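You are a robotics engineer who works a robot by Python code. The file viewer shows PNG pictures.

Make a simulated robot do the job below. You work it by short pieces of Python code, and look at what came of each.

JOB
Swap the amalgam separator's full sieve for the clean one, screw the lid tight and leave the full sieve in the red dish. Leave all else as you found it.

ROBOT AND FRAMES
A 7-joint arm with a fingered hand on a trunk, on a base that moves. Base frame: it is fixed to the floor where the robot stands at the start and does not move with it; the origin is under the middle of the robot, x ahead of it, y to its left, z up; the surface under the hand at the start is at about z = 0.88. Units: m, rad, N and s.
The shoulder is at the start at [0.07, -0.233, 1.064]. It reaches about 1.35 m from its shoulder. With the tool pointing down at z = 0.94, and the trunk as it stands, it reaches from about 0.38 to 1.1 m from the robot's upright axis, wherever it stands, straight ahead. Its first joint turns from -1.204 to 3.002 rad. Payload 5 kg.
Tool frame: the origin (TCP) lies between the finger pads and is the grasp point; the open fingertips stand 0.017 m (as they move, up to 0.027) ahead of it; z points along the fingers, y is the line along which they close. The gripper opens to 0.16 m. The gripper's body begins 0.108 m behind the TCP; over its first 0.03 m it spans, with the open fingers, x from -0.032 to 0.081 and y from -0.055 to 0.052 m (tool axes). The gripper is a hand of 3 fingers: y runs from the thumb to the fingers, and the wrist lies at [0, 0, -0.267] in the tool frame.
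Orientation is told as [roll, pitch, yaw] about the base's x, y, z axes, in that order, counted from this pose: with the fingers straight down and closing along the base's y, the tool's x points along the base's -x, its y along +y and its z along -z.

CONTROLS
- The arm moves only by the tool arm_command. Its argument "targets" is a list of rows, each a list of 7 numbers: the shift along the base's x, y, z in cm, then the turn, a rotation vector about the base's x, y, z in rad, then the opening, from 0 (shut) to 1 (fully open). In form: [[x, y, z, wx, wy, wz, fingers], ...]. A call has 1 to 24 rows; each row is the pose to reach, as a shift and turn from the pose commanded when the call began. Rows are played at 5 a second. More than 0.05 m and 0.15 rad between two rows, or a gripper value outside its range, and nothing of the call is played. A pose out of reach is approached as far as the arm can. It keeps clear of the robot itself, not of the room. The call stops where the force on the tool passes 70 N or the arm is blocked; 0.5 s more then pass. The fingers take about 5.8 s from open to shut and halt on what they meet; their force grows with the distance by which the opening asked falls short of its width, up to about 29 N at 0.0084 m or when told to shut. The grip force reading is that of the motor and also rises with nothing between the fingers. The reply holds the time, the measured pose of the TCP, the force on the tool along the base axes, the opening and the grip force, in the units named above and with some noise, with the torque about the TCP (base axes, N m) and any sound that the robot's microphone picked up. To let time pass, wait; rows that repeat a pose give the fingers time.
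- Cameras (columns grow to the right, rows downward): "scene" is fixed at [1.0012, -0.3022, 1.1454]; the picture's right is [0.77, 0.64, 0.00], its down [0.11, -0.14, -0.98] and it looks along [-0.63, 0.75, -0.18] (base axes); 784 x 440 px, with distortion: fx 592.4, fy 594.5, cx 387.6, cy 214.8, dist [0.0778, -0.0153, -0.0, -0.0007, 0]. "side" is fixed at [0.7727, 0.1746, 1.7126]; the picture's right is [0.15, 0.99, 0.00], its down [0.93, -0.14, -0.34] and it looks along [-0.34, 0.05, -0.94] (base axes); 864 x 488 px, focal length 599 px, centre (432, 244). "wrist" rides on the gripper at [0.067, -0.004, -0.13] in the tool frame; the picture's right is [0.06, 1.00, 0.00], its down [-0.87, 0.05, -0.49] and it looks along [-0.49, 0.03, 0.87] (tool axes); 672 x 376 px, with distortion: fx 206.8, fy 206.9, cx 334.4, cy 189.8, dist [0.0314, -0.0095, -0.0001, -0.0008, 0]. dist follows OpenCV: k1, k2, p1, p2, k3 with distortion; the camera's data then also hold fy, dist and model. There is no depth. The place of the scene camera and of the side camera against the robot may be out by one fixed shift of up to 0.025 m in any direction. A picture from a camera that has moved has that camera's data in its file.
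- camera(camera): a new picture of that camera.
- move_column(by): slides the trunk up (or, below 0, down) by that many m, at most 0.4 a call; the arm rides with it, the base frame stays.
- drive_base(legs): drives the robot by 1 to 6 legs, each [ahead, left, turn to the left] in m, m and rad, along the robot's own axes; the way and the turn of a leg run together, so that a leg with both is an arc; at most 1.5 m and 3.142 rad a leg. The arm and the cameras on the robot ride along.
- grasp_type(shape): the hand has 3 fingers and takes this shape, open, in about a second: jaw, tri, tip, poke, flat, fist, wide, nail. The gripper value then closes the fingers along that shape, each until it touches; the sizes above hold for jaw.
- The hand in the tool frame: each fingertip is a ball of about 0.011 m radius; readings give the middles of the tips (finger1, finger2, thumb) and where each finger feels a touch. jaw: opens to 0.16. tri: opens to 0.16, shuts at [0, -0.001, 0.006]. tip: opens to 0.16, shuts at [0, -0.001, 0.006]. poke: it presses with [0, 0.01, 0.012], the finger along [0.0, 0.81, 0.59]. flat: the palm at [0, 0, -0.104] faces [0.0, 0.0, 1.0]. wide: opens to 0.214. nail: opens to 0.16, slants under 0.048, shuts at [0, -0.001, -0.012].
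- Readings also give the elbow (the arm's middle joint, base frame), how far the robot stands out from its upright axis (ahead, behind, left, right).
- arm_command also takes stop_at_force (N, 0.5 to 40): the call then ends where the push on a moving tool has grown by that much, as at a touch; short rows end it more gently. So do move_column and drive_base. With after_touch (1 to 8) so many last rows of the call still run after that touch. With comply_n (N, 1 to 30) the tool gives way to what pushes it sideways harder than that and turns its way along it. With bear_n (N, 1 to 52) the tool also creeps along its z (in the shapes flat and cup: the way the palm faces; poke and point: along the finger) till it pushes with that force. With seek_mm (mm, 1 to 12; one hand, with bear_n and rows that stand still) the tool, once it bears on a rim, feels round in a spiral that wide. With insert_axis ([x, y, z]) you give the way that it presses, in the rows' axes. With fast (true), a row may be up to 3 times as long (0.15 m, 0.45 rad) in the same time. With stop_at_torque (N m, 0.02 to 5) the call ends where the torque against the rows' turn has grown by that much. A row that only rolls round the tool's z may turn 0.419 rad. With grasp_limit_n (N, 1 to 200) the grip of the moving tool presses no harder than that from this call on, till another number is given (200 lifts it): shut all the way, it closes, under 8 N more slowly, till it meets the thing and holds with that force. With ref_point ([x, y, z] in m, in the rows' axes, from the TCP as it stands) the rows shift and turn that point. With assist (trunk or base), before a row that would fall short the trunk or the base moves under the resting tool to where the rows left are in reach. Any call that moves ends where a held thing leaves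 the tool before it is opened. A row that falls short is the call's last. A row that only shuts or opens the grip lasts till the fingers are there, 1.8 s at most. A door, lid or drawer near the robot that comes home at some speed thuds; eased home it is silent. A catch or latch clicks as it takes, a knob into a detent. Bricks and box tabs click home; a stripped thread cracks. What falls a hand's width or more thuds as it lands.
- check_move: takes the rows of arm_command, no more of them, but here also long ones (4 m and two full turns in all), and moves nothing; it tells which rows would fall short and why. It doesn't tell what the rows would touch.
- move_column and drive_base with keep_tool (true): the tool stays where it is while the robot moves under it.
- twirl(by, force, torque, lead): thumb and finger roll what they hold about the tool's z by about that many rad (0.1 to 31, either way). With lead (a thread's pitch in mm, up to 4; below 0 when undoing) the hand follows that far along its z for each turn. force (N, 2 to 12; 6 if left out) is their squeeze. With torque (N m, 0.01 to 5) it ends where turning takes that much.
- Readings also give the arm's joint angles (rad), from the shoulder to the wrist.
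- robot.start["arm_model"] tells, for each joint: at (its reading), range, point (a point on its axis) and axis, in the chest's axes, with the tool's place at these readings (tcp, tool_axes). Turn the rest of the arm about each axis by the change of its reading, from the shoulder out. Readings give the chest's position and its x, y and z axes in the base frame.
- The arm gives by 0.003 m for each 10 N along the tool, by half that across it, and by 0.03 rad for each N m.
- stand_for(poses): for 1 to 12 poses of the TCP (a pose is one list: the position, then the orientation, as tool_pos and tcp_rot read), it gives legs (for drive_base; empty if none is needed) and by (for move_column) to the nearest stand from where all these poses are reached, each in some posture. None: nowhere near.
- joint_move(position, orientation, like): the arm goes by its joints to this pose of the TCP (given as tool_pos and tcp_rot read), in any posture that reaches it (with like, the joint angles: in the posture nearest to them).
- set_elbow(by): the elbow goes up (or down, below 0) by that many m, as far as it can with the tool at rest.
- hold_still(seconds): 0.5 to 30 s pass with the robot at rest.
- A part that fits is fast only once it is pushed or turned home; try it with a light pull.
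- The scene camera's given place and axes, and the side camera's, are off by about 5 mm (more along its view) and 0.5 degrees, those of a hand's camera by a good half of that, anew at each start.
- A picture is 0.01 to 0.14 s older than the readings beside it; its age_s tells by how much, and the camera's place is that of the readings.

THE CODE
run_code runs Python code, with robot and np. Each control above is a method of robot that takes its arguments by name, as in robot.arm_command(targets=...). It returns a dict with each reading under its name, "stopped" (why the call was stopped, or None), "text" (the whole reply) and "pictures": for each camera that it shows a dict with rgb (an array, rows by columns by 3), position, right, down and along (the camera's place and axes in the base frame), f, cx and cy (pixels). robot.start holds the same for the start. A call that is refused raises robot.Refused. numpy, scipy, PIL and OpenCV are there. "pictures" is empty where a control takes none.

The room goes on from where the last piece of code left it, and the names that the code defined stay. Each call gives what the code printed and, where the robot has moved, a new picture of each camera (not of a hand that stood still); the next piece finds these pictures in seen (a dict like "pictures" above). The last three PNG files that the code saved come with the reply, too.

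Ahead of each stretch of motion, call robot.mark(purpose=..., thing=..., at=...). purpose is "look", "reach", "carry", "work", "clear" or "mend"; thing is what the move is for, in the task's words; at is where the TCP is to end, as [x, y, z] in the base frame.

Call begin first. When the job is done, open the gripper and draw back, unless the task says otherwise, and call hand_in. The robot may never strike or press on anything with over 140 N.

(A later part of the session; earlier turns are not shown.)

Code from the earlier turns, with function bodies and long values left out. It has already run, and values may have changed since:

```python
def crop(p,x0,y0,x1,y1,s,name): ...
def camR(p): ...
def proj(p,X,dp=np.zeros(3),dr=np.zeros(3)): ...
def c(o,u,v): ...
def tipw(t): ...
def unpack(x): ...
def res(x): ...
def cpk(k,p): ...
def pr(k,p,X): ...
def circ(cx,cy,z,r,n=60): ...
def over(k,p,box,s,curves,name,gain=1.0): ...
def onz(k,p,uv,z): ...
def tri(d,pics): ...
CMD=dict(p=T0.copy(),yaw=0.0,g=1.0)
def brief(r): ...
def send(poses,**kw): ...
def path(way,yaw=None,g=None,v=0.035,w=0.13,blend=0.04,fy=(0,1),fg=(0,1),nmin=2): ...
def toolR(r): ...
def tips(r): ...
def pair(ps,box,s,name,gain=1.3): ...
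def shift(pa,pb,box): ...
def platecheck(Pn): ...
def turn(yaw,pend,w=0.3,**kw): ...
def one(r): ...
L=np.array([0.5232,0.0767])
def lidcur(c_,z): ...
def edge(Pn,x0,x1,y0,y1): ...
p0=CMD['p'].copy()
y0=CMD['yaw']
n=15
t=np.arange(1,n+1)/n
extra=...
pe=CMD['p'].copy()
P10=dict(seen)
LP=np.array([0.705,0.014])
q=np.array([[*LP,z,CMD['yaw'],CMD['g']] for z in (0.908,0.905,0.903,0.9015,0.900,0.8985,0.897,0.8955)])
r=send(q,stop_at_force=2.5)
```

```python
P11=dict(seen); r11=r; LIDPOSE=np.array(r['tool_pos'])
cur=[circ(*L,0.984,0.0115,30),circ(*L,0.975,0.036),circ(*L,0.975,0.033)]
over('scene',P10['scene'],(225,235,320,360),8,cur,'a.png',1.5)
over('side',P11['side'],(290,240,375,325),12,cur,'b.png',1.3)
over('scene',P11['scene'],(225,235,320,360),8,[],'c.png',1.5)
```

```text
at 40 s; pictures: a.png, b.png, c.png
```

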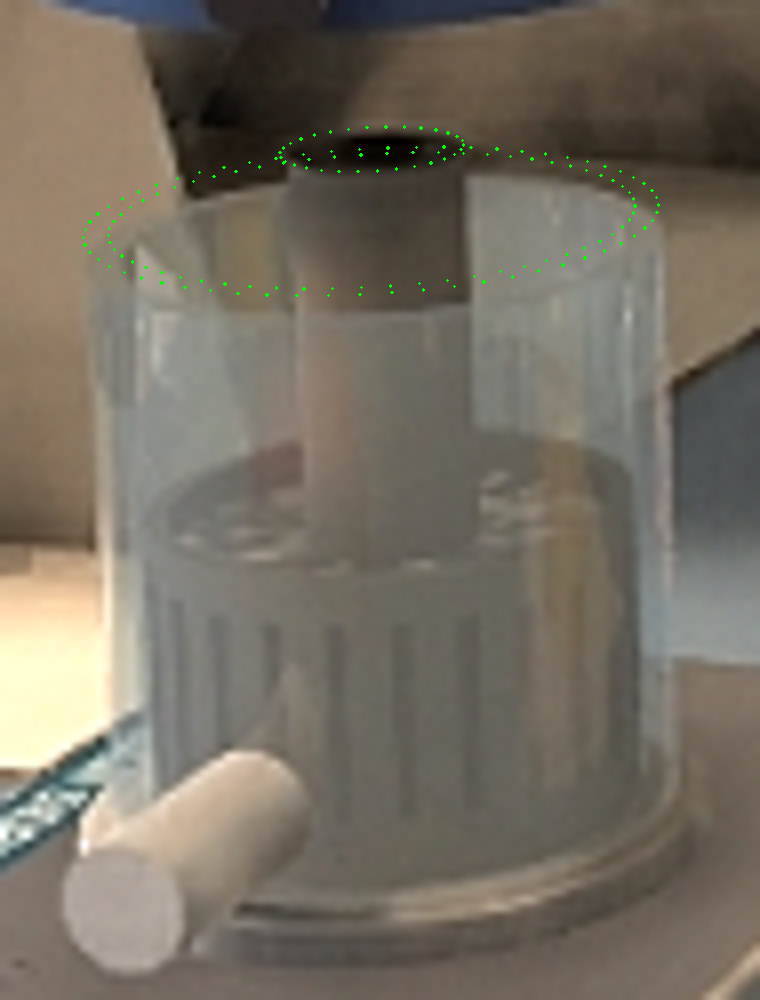

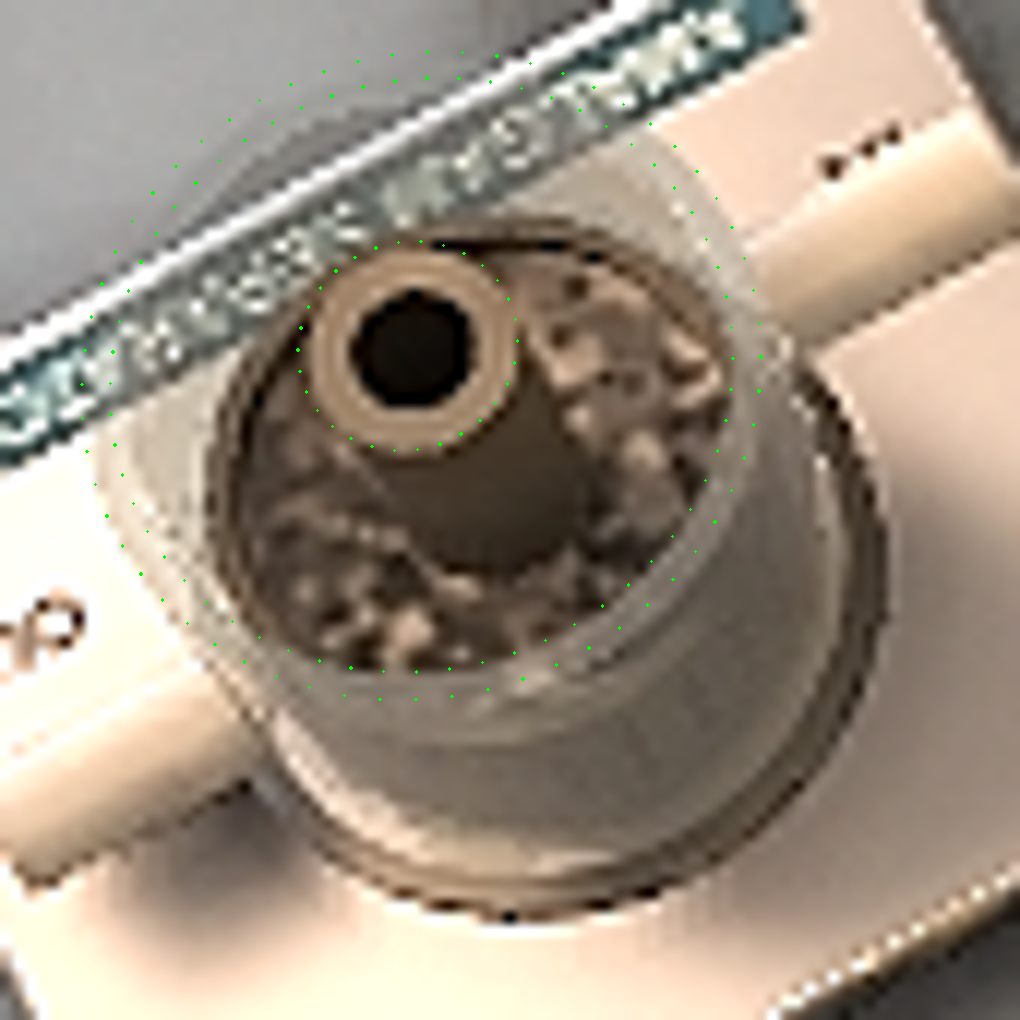

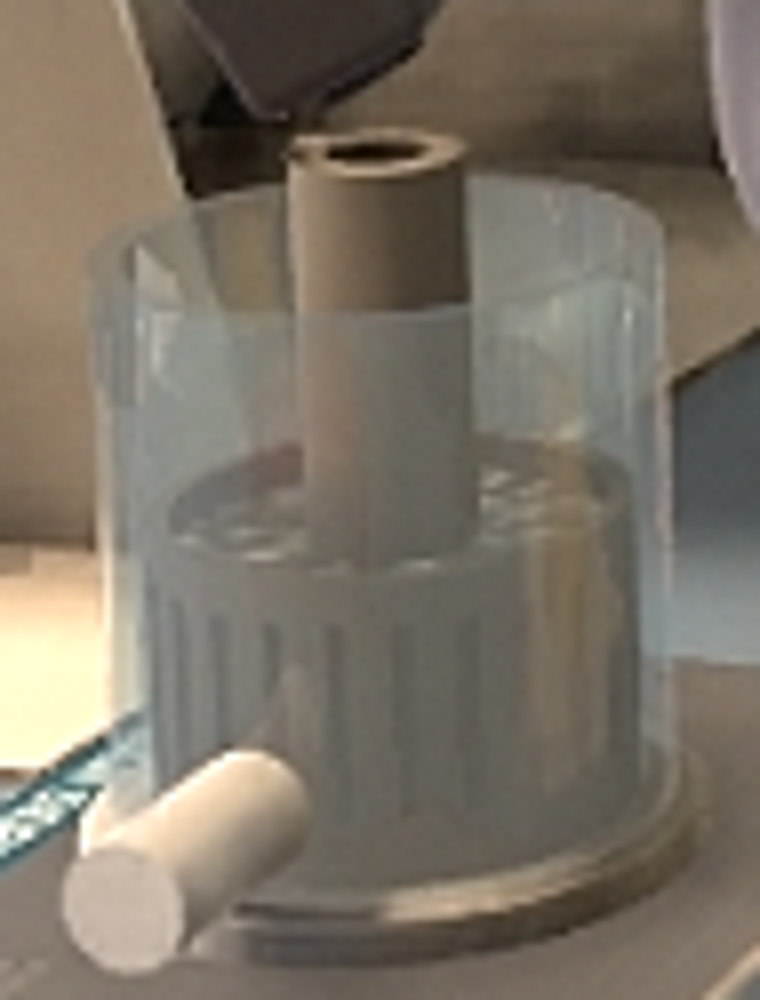

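```python
ST=np.array([0.5235,0.0772]); YS=2.24
ty=np.array([-np.sin(YS),np.cos(YS)]); tx=np.array([-np.cos(YS),-np.sin(YS)])
G=ST-0.003*ty
robot.mark(purpose='clear',thing='lid',at=[*map(float,CMD['p'][:2]),0.902])
r=send(np.array([[*CMD['p'],CMD['yaw'],0.58]])); one(r)
robot.mark(purpose='reach',thing='full sieve',at=[*map(float,G),0.984])
q=path([[*CMD['p'][:2],1.045],[*G,1.045],[*G,1.010]],yaw=YS,g=0.14,blend=0.07,v=0.025,fy=(0.15,0.9),fg=(0.25,0.9))
print(len(q))
r=send(q); one(r); print(r['fingertips'])
```

```text
None cmd [0.7059 0.0155 0.9018] 0.699 pos [0.7059, 0.0155, 0.9015] [0.003, 0.002, 0.699] F [0.3, 0.9, -0.1] [-0.06, 0.17, 0.87] T [-0.03, 0.0, 0.03] w 0.0929 0.0 []
17
None cmd [0.5259 0.0791 1.01  ] 2.24 pos [0.5246, 0.0785, 1.0091] [0.005, 0.001, 2.241] F [0.1, -0.3, -0.8] None T [0.01, 0.03, 0.02] w 0.0222 0.0 []
[[0.0151, 0.022, 0.0076], [-0.0149, 0.0221, 0.0066], [0.0003, -0.0214, 0.0053]]
at 45 s; pictures: scene, wrist, side
```

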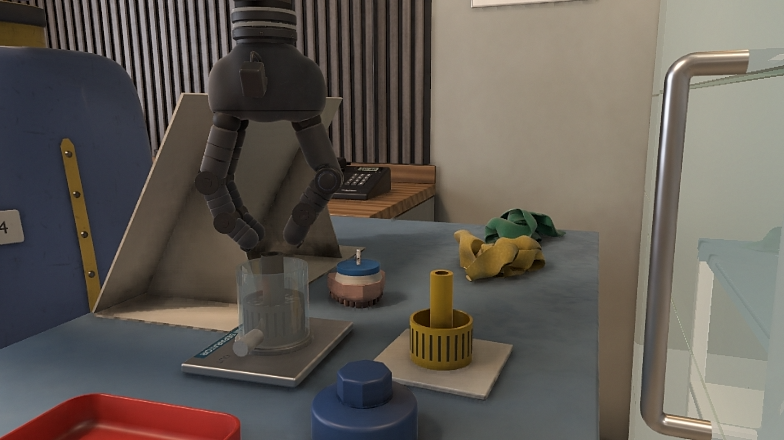

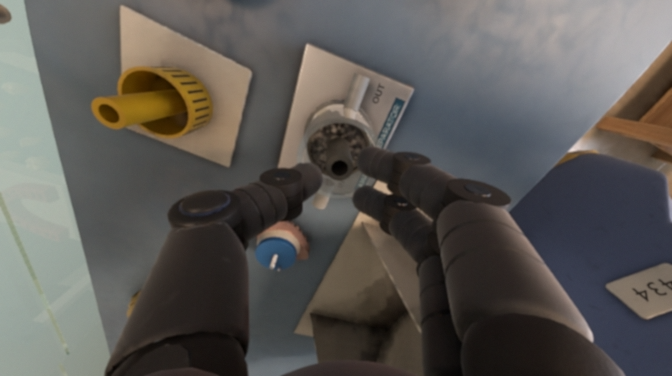

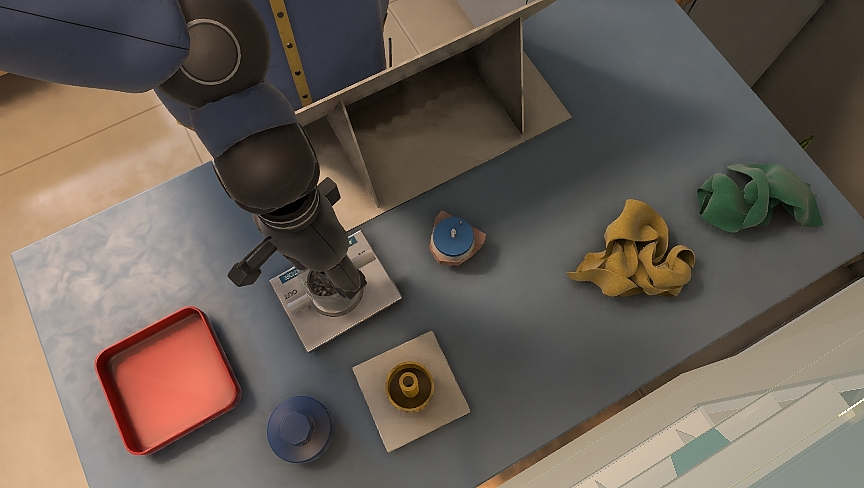

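```python
P12=dict(seen); r12=r
tp=tips(r); print(tp, tp[:,:2]-ST)
cur=[circ(*ST,0.9835,0.0113,30),circ(*ST,0.972,0.036),tp]
over('scene',P12['scene'],(210,195,335,295),10,cur,'a.png',2.2)
over('wrist',P12['wrist'],(280,110,410,230),8,cur,'b.png',1.8)
```

```text
[[0.5167 0.053  1.0016]
 [0.498  0.0764 1.0026]
 [0.5415 0.0915 1.0037]] [[-0.0068 -0.0242]
 [-0.0255 -0.0008]
 [ 0.018   0.0143]]
at 45 s; pictures: a.png, b.png
```

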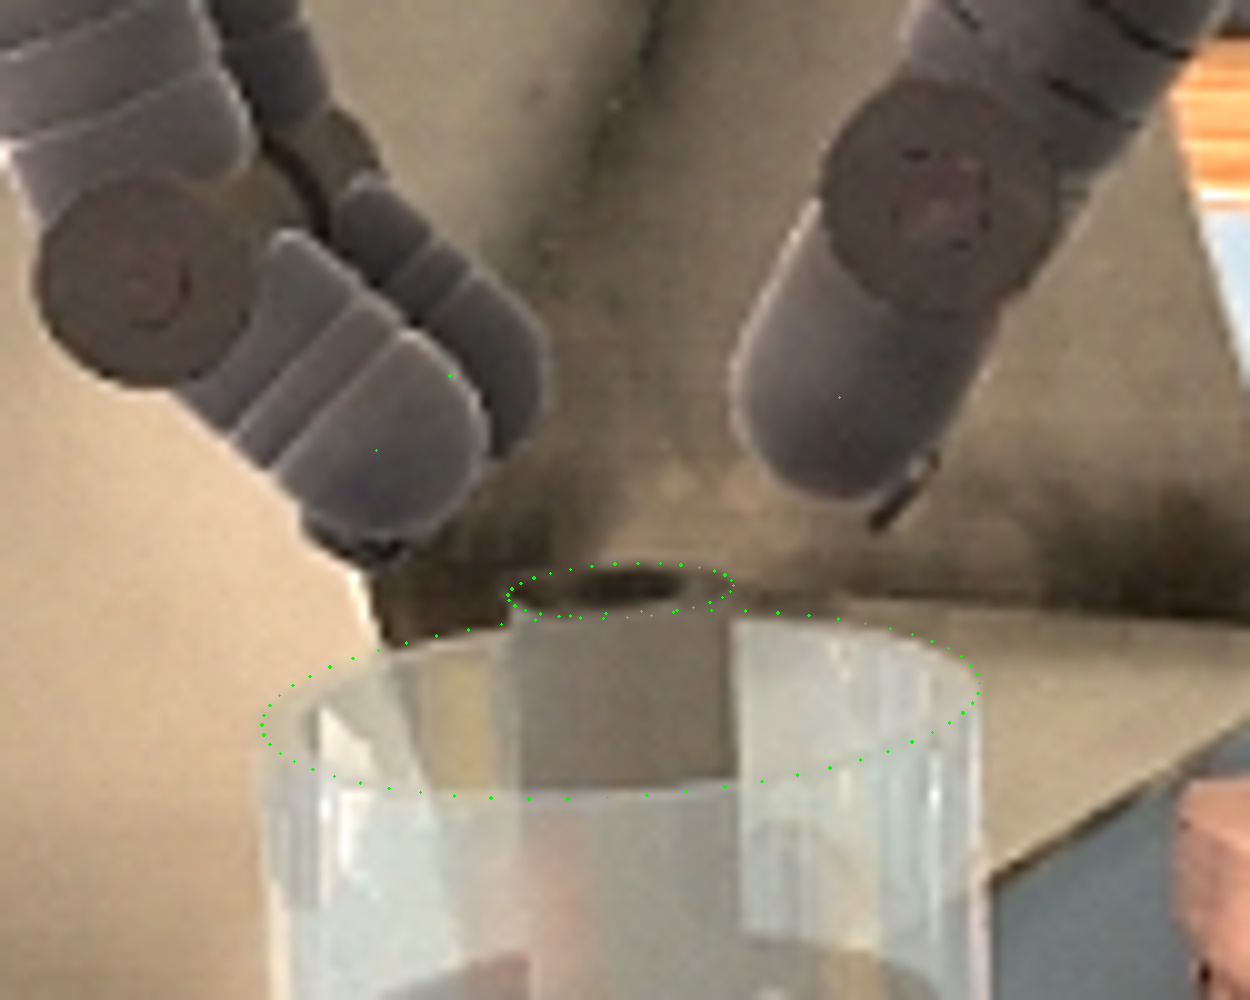

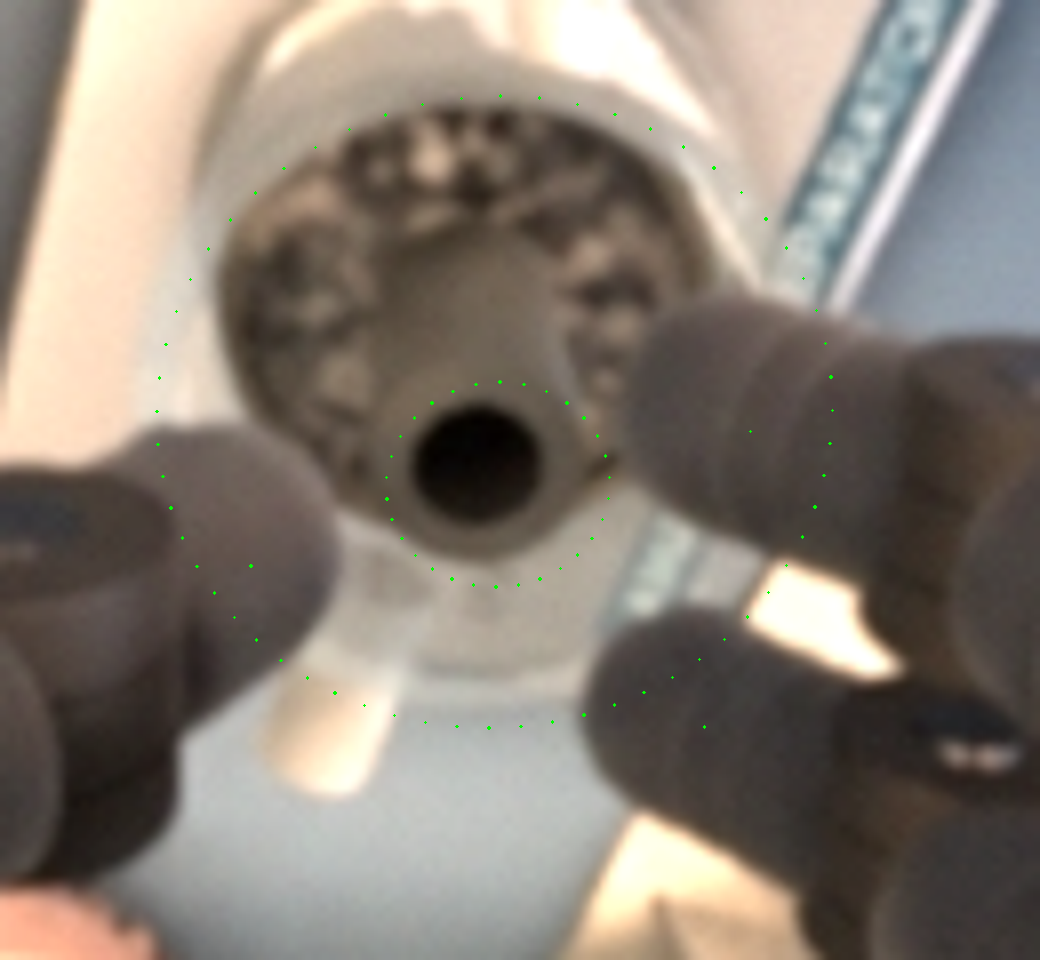

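```python
CMD['p']=np.array(r['tool_pos']); p0=CMD['p'][:2].copy()
robot.mark(purpose='reach',thing='full sieve',at=[*map(float,p0),0.9835])
q=np.array([[*(p0-s*ty),z,YS,0.14] for z,s in [(1.004,0.001),(0.999,0.0015),(0.994,0.0015),(0.990,0.0015),(0.987,0.001),(0.985,0.0003),(0.9835,0.0)]])
r=send(q,stop_at_force=2.5); one(r); print(r['fingertips'],r.get('touch'))
print(tips(r)-[*ST,0.9835])
```

```text
stopped in row 7: the force on the tool changed by as much as was asked; the commanded pose now lies on the row's line, as far along as the tool got cmd [0.5262 0.0783 0.9874] 2.239 pos [0.5262, 0.0783, 0.9874] [0.005, 0.001, 2.239] F [0.2, -0.8, 0.4] None T [0.02, 0.04, -0.01] w 0.0222 0.0 []
[[0.0146, 0.0216, 0.0062], [-0.0151, 0.0217, 0.0057], [0.0, -0.0239, 0.0051]] [None, [-0.0207, 0.0262, 0.0149], [-0.0063, -0.0291, 0.0151]]
[[-0.0052 -0.0238 -0.0022]
 [-0.0237 -0.0005 -0.0017]
 [ 0.0214  0.0159 -0.0013]]
at 47 s; pictures: scene, wrist, side
```

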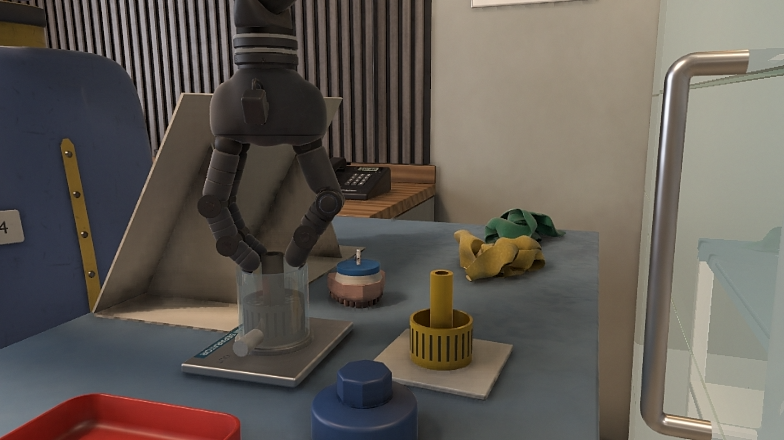

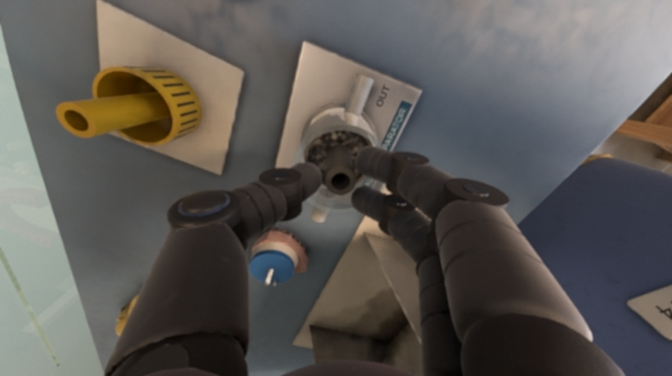

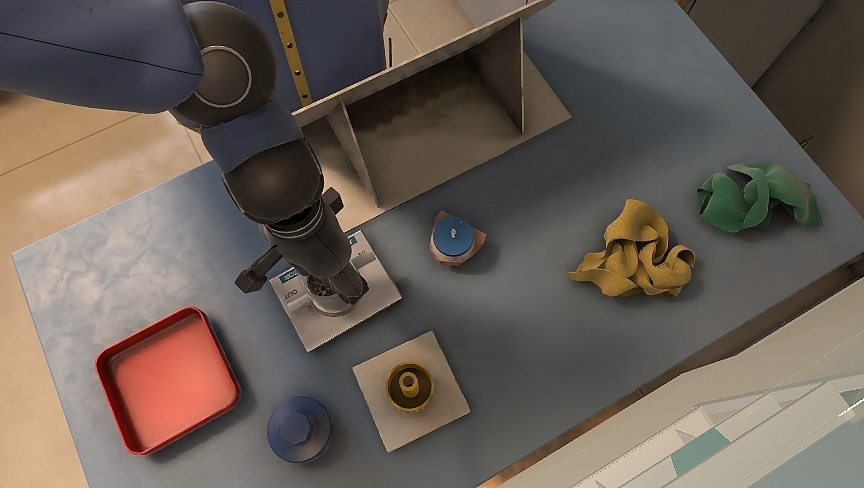

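```python
P13=dict(seen); r13=r
p0=CMD['p'][:2]+0.0012*tx
q=np.array([[*p0,z,YS,0.10] for z in (0.9874,0.9866,0.9858,0.9850)])
r=send(q,stop_at_force=3); one(r); print(r['fingertips'],r.get('touch'))
r=send(np.array([[*CMD['p'],CMD['yaw'],0.0]]),grasp_limit_n=16); one(r); print(r['fingertips'],r.get('touch'))
print(tips(r)-[*ST,0.9835])
```

```text
None cmd [0.5269 0.0774 0.985 ] 2.24 pos [0.5254, 0.0791, 0.9868] [0.005, 0.001, 2.241] F [1.2, 0.2, 2.5] None T [-0.01, 0.0, 0.06] w 0.0149 1.8 []
[[0.0145, 0.015, 0.0049], [-0.015, 0.0162, 0.0062], [-0.0005, -0.0172, 0.0032]] [[0.0078, 0.0085, 0.005], [-0.0094, 0.0084, 0.006], [0.0006, -0.0074, 0.0041]]
None cmd [0.5269 0.0774 0.985 ] 2.24 pos [0.5247, 0.0782, 0.9854] [0.007, 0.001, 2.241] F [1.1, 0.8, 0.0] [1.12, 0.55, 0.71] T [-0.02, -0.01, 0.02] w 0.0127 13.9 []
[[0.0154, 0.0143, 0.0059], [-0.0151, 0.0144, 0.0049], [-0.0002, -0.0159, 0.0039]] [[0.0097, 0.0089, 0.0053], [-0.01, 0.0074, 0.0053], [0.0001, -0.0066, 0.0036]]
[[-0.0005 -0.02   -0.0039]
 [-0.0195  0.0039 -0.0029]
 [ 0.0135  0.011  -0.0021]]
at 49 s; pictures: scene, wrist, side
```

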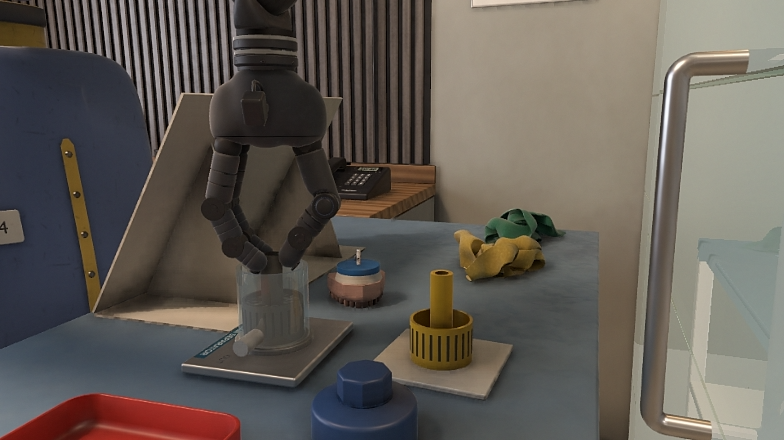

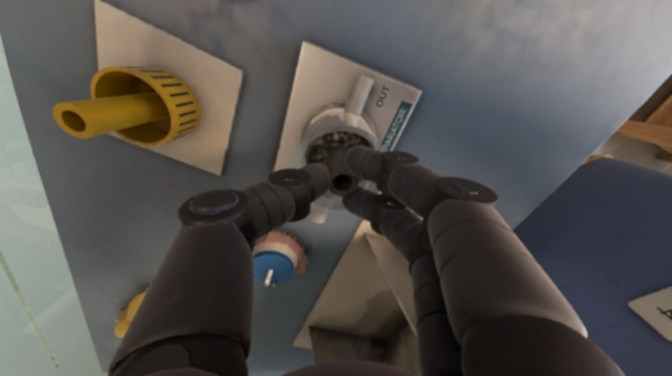

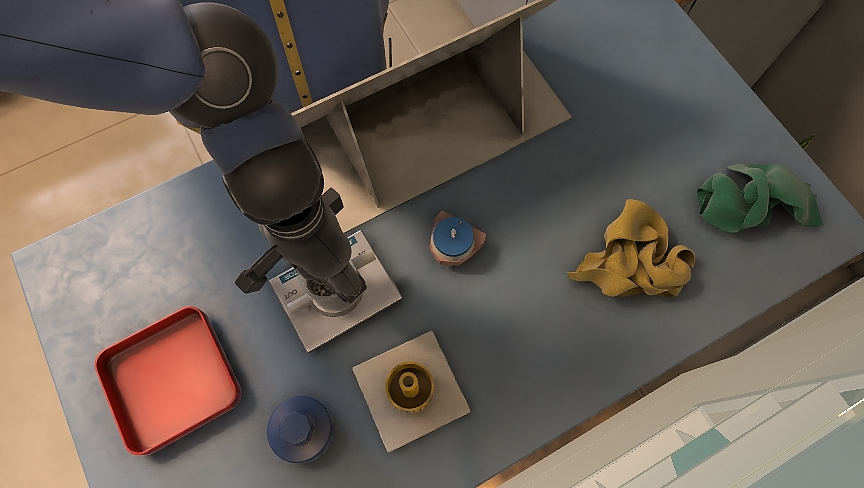

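```python
P14=dict(seen); r14=r
tp=tips(r)
cur=[circ(*ST,0.9835,0.0113,30),tp]
over('scene',P14['scene'],(215,215,330,355),8,cur,'a.png',2.2)
over('wrist',P14['wrist'],(290,120,400,230),9,[],'b.png',2.2)
```

```text
at 49 s; pictures: a.png, b.png
```

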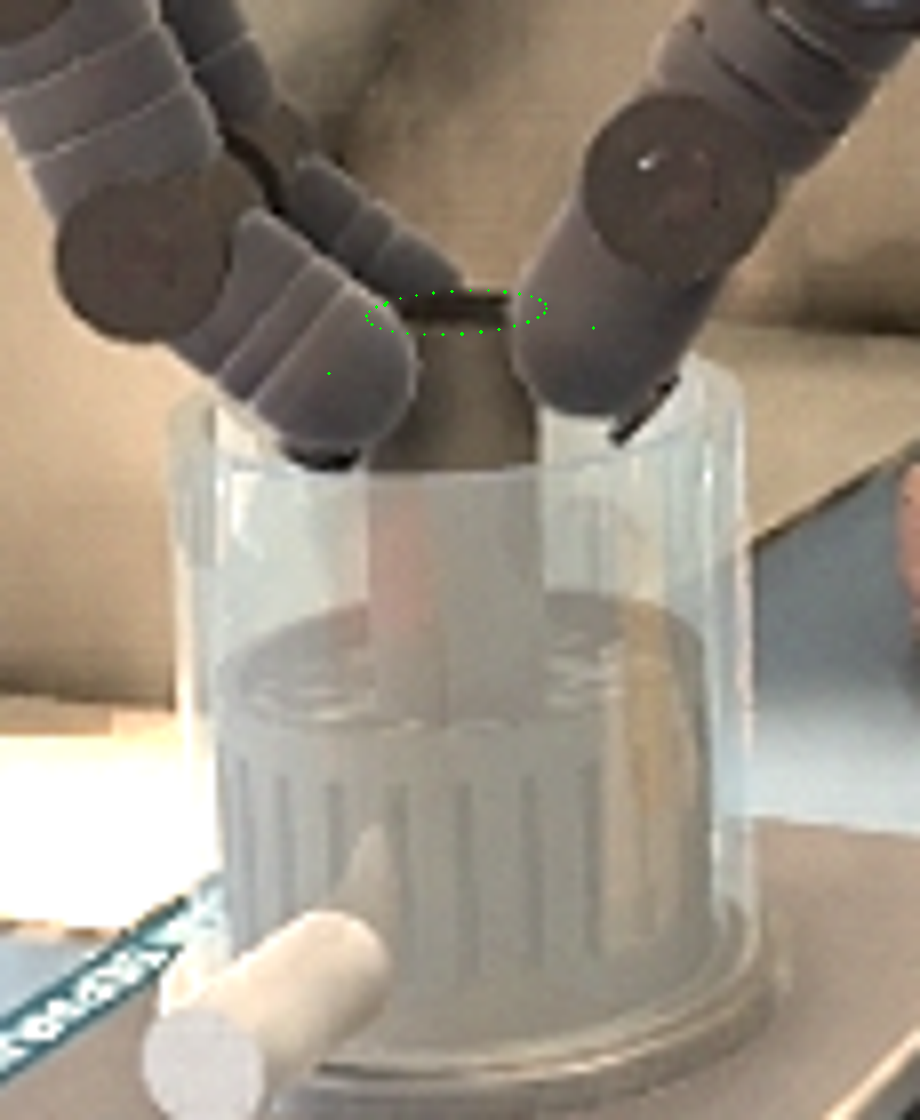

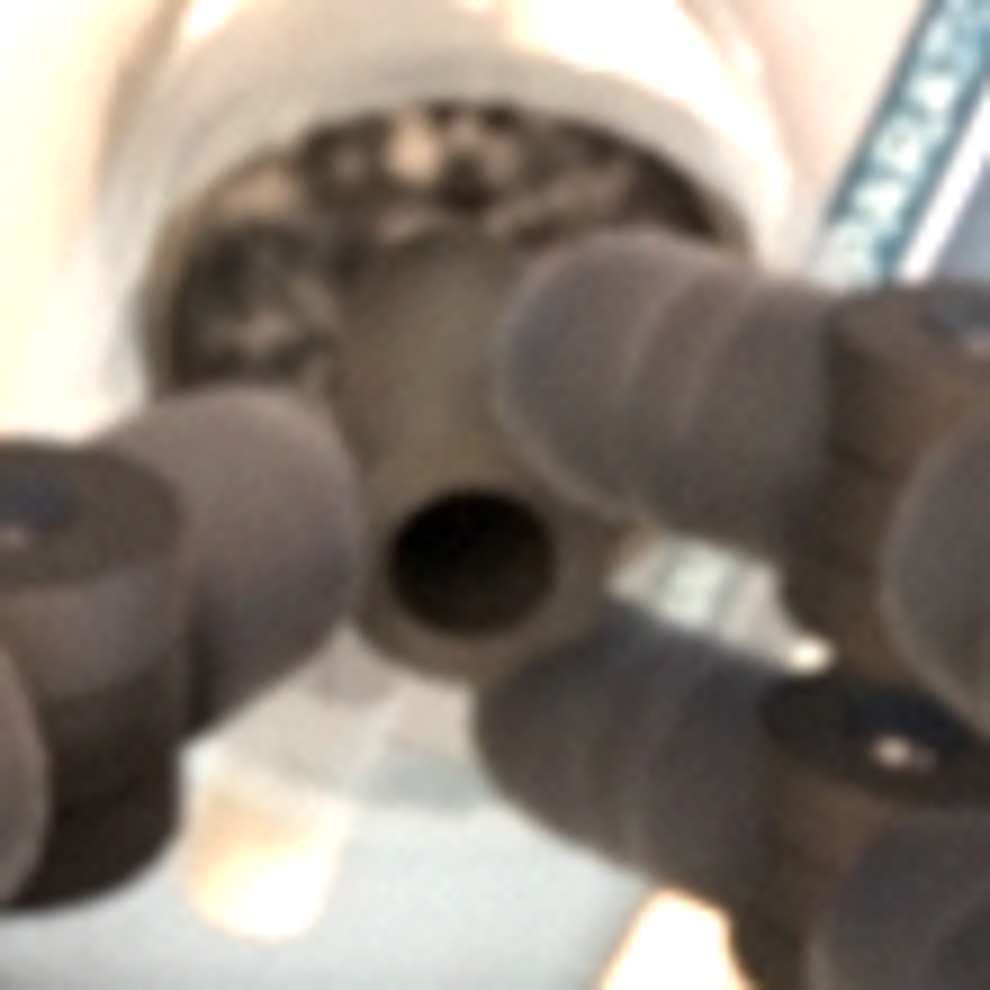

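```python
DISH=np.array([0.617,-0.151])
robot.mark(purpose='carry',thing='full sieve',at=[*map(float,DISH),0.972])
pe=CMD['p'].copy()
q=np.array([[pe[0]+0.0003,pe[1]+0.0002,pe[2]+dz,CMD['yaw'],0] for dz in (0.002,0.005,0.01,0.015,0.02,0.025,0.03)])
r=send(q,stop_at_force=8); one(r); print(r['fingertips'],r.get('touch'))
```

```text
stopped in row 6: the held thing left the tool; the commanded pose is now the measured one cmd [0.5254 0.0782 1.0099] 2.239 pos [0.5254, 0.0782, 1.0099] [0.005, 0.001, 2.239] F [0.6, -0.2, -0.5] None T [-0.01, -0.01, 0.0] w 0.0016 0.0 []
[[0.015, 0.0089, 0.006], [-0.0147, 0.0098, 0.0068], [0.0002, -0.0113, 0.0043]] None
at 51 s; pictures: scene, wrist, side
```

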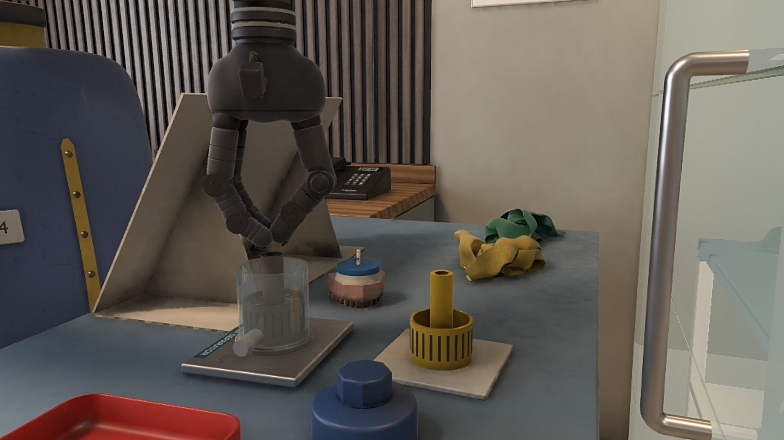

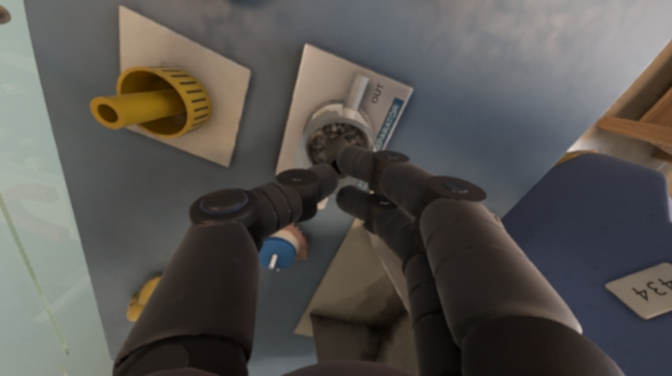

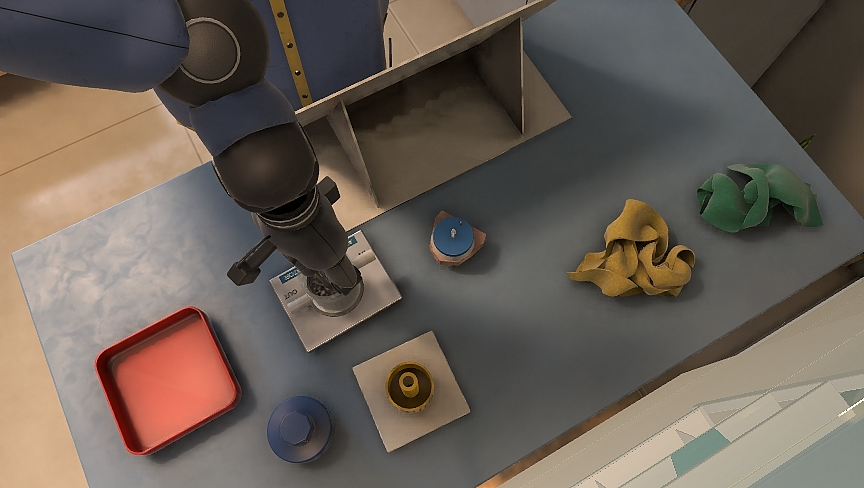

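```python
P15=dict(seen); r15=r
tp=tips(r); dz=r['tool_pos'][2]-r14['tool_pos'][2]
cur=[circ(*ST,0.9835+dz,0.0113,30),tp]
over('scene',P15['scene'],(215,195,330,355),7,cur,'a.png',2.2)
pair([P14['wrist'],P15['wrist']],(300,135,385,220),9,'b.png',2.2)
```

```text
at 51 s; pictures: a.png, b.png
```

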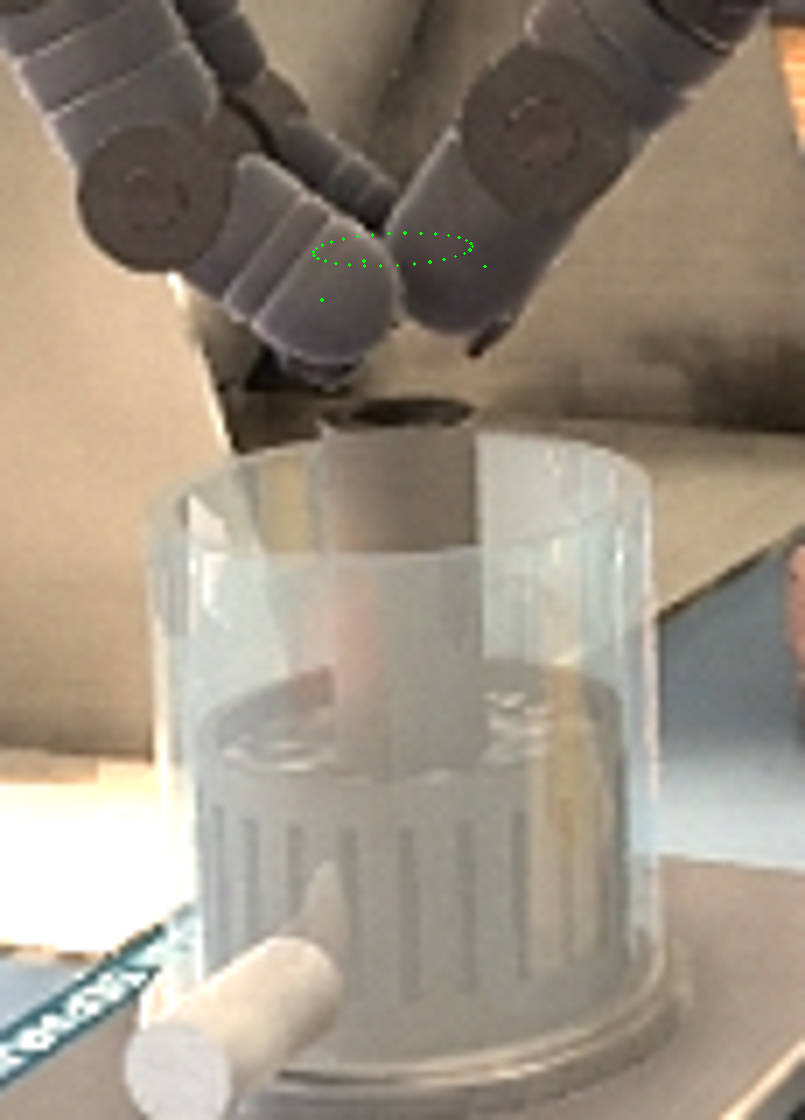

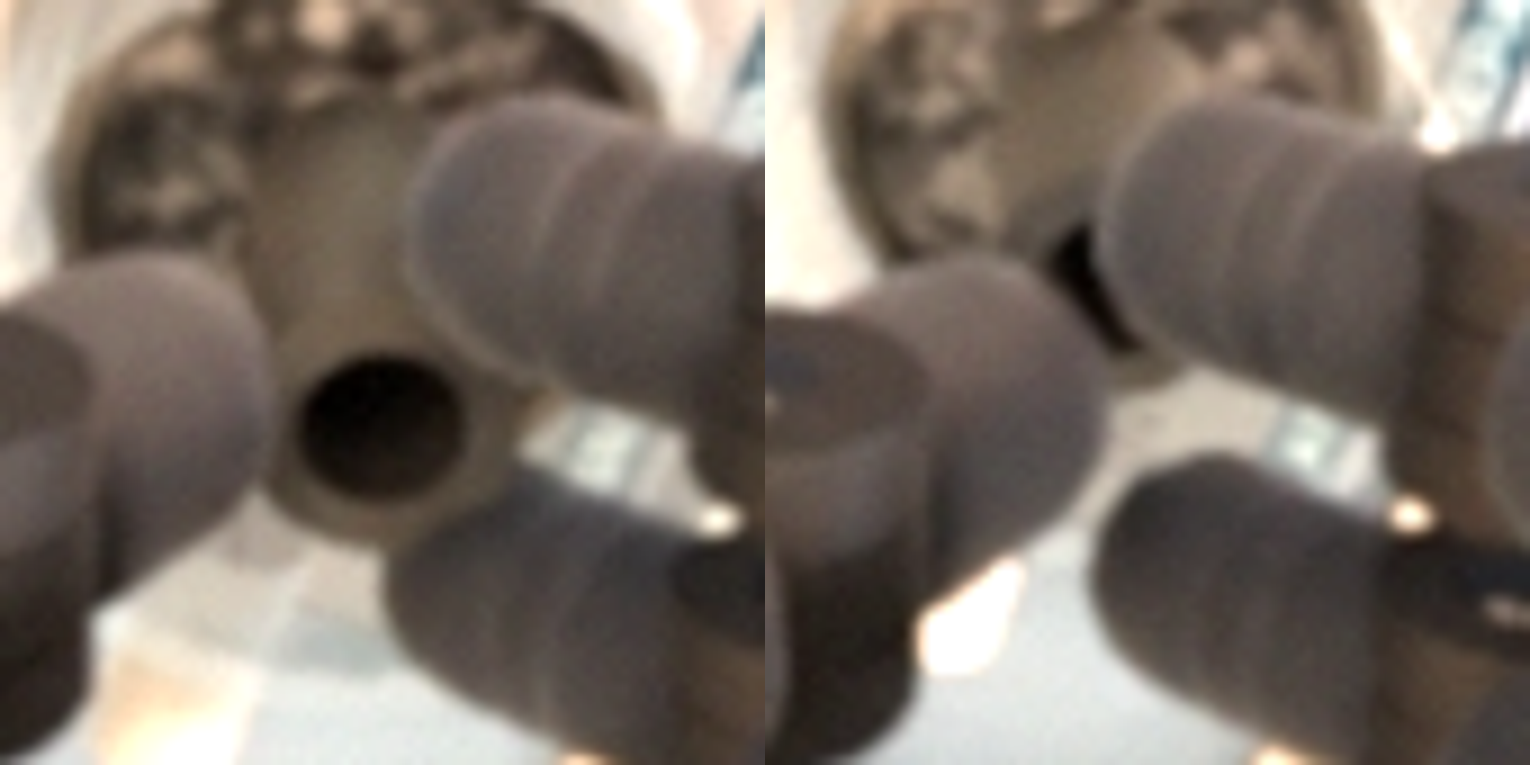

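```python
pair([P12['scene'],P15['scene']],(225,235,320,360),7,'a.png',1.8)
pair([P12['wrist'],P15['wrist']],(295,95,385,205),8,'b.png',1.8)
pair([P12['side'],P15['side']],(295,250,370,325),10,'c.png',1.8)
print(shift(P12['scene'],P15['scene'],(250,308,290,335)), shift(P12['scene'],P15['scene'],(256,276,290,290)))
print(r['text'])
```

```text
(array([-1.1379,  0.2511]), 0.9758469836220127) (array([-0.0358,  0.3195]), 0.970075621229251)
t: 50.5
tool_pos: [0.5254, 0.0782, 1.0099]
tcp_rot: [0.005, 0.001, 2.239]
contact_force: [0.6, -0.2, -0.5]
ft_torque: [-0.01, -0.01, 0.0]
gripper_width: 0.0016
grip_force: 0.0
shape: jaw
fingertips: [[0.015, 0.0089, 0.006], [-0.0147, 0.0098, 0.0068], [0.0002, -0.0113, 0.0043]]
joint angles: [2.517, 0.237, -1.936, 2.103, -0.974, 0.726, -0.323]
elbow: [0.405, -0.3317, 1.5035]
joints allow a turn about the tool's z of: [3.316, -2.793]
trunk travel left (down, up): [-0.453, 0.487]
robot x, y, heading: [0.0023, -0.0002, 0.001]
stands out: [0.592, 0.28, 0.28, 0.424]
chest position: [0.0048, -0.0023, 1.0628]
chest axes: [[1.0, 0.0, -0.0034], [0.0, 1.0, 0.002], [0.0034, -0.002, 1.0]]
stopped in row 6: the held thing left the tool; the commanded pose is now the measured one
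at 51 s; pictures: a.png, b.png, c.png
```

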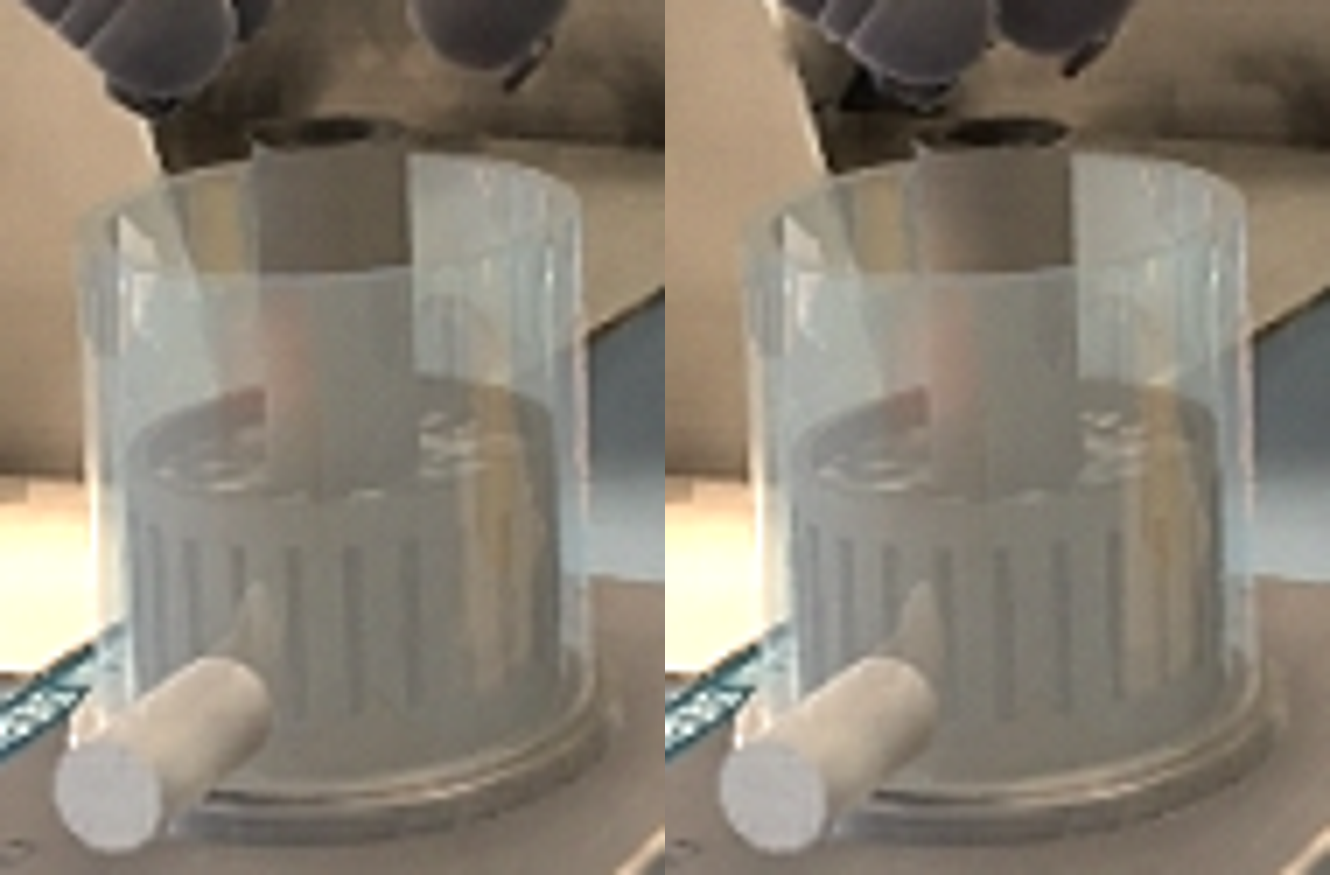

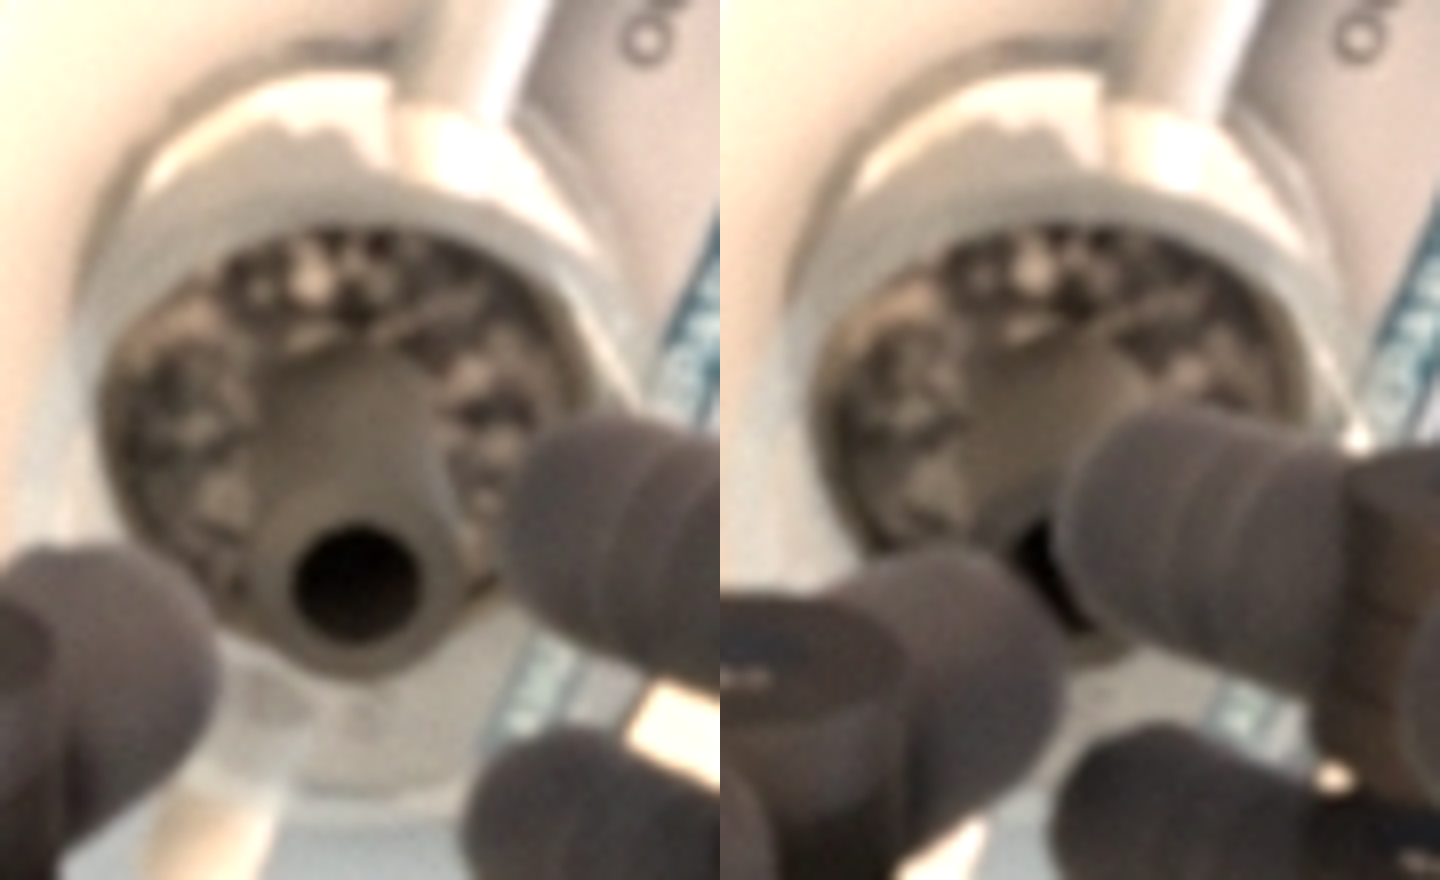

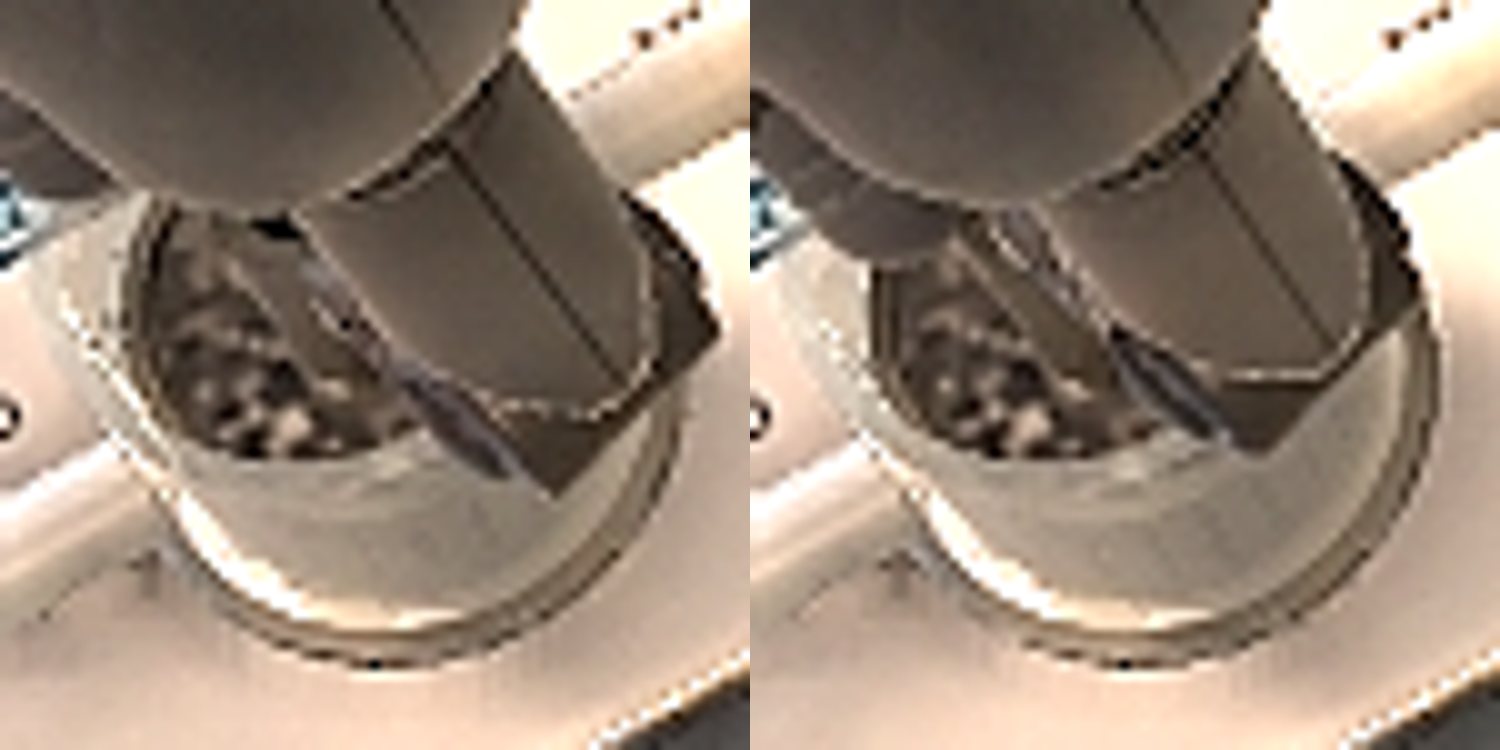

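```python
robot.mark(purpose='mend',thing='full sieve',at=[0.5254,0.0782,0.982])
p0=CMD['p'][:2].copy(); g=0.118
q=np.array([[*p0,z,YS,g] for z in (1.008,1.005,1.001,0.997,0.993,0.990,0.9875,0.9855,0.984,0.9828,0.9816,0.9804,0.9792)])
r=send(q,stop_at_force=6); one(r); print(r['fingertips'],r.get('touch'))
print(tips(r)-[*ST,0.9835])
```

```text
stopped in row 13: the force on the tool changed by as much as was asked; the commanded pose now lies on the row's line, as far along as the tool got cmd [0.5272 0.0779 0.9824] 2.239 pos [0.5272, 0.0779, 0.9824] [0.007, 0.001, 2.239] F [1.7, 1.9, 1.4] None T [-0.01, 0.06, -0.01] w 0.0179 0.1 []
[[0.0144, 0.0195, 0.0057], [-0.015, 0.0192, 0.0061], [-0.0003, -0.0201, 0.0052]] [[0.0203, 0.0266, 0.0099], [-0.0213, 0.0258, 0.0122], [-0.0046, -0.0281, 0.0103]]
[[-0.0027 -0.0227 -0.0066]
 [-0.0207  0.0005 -0.0071]
 [ 0.0193  0.0134 -0.0064]]
at 54 s; pictures: scene, wrist, side
```

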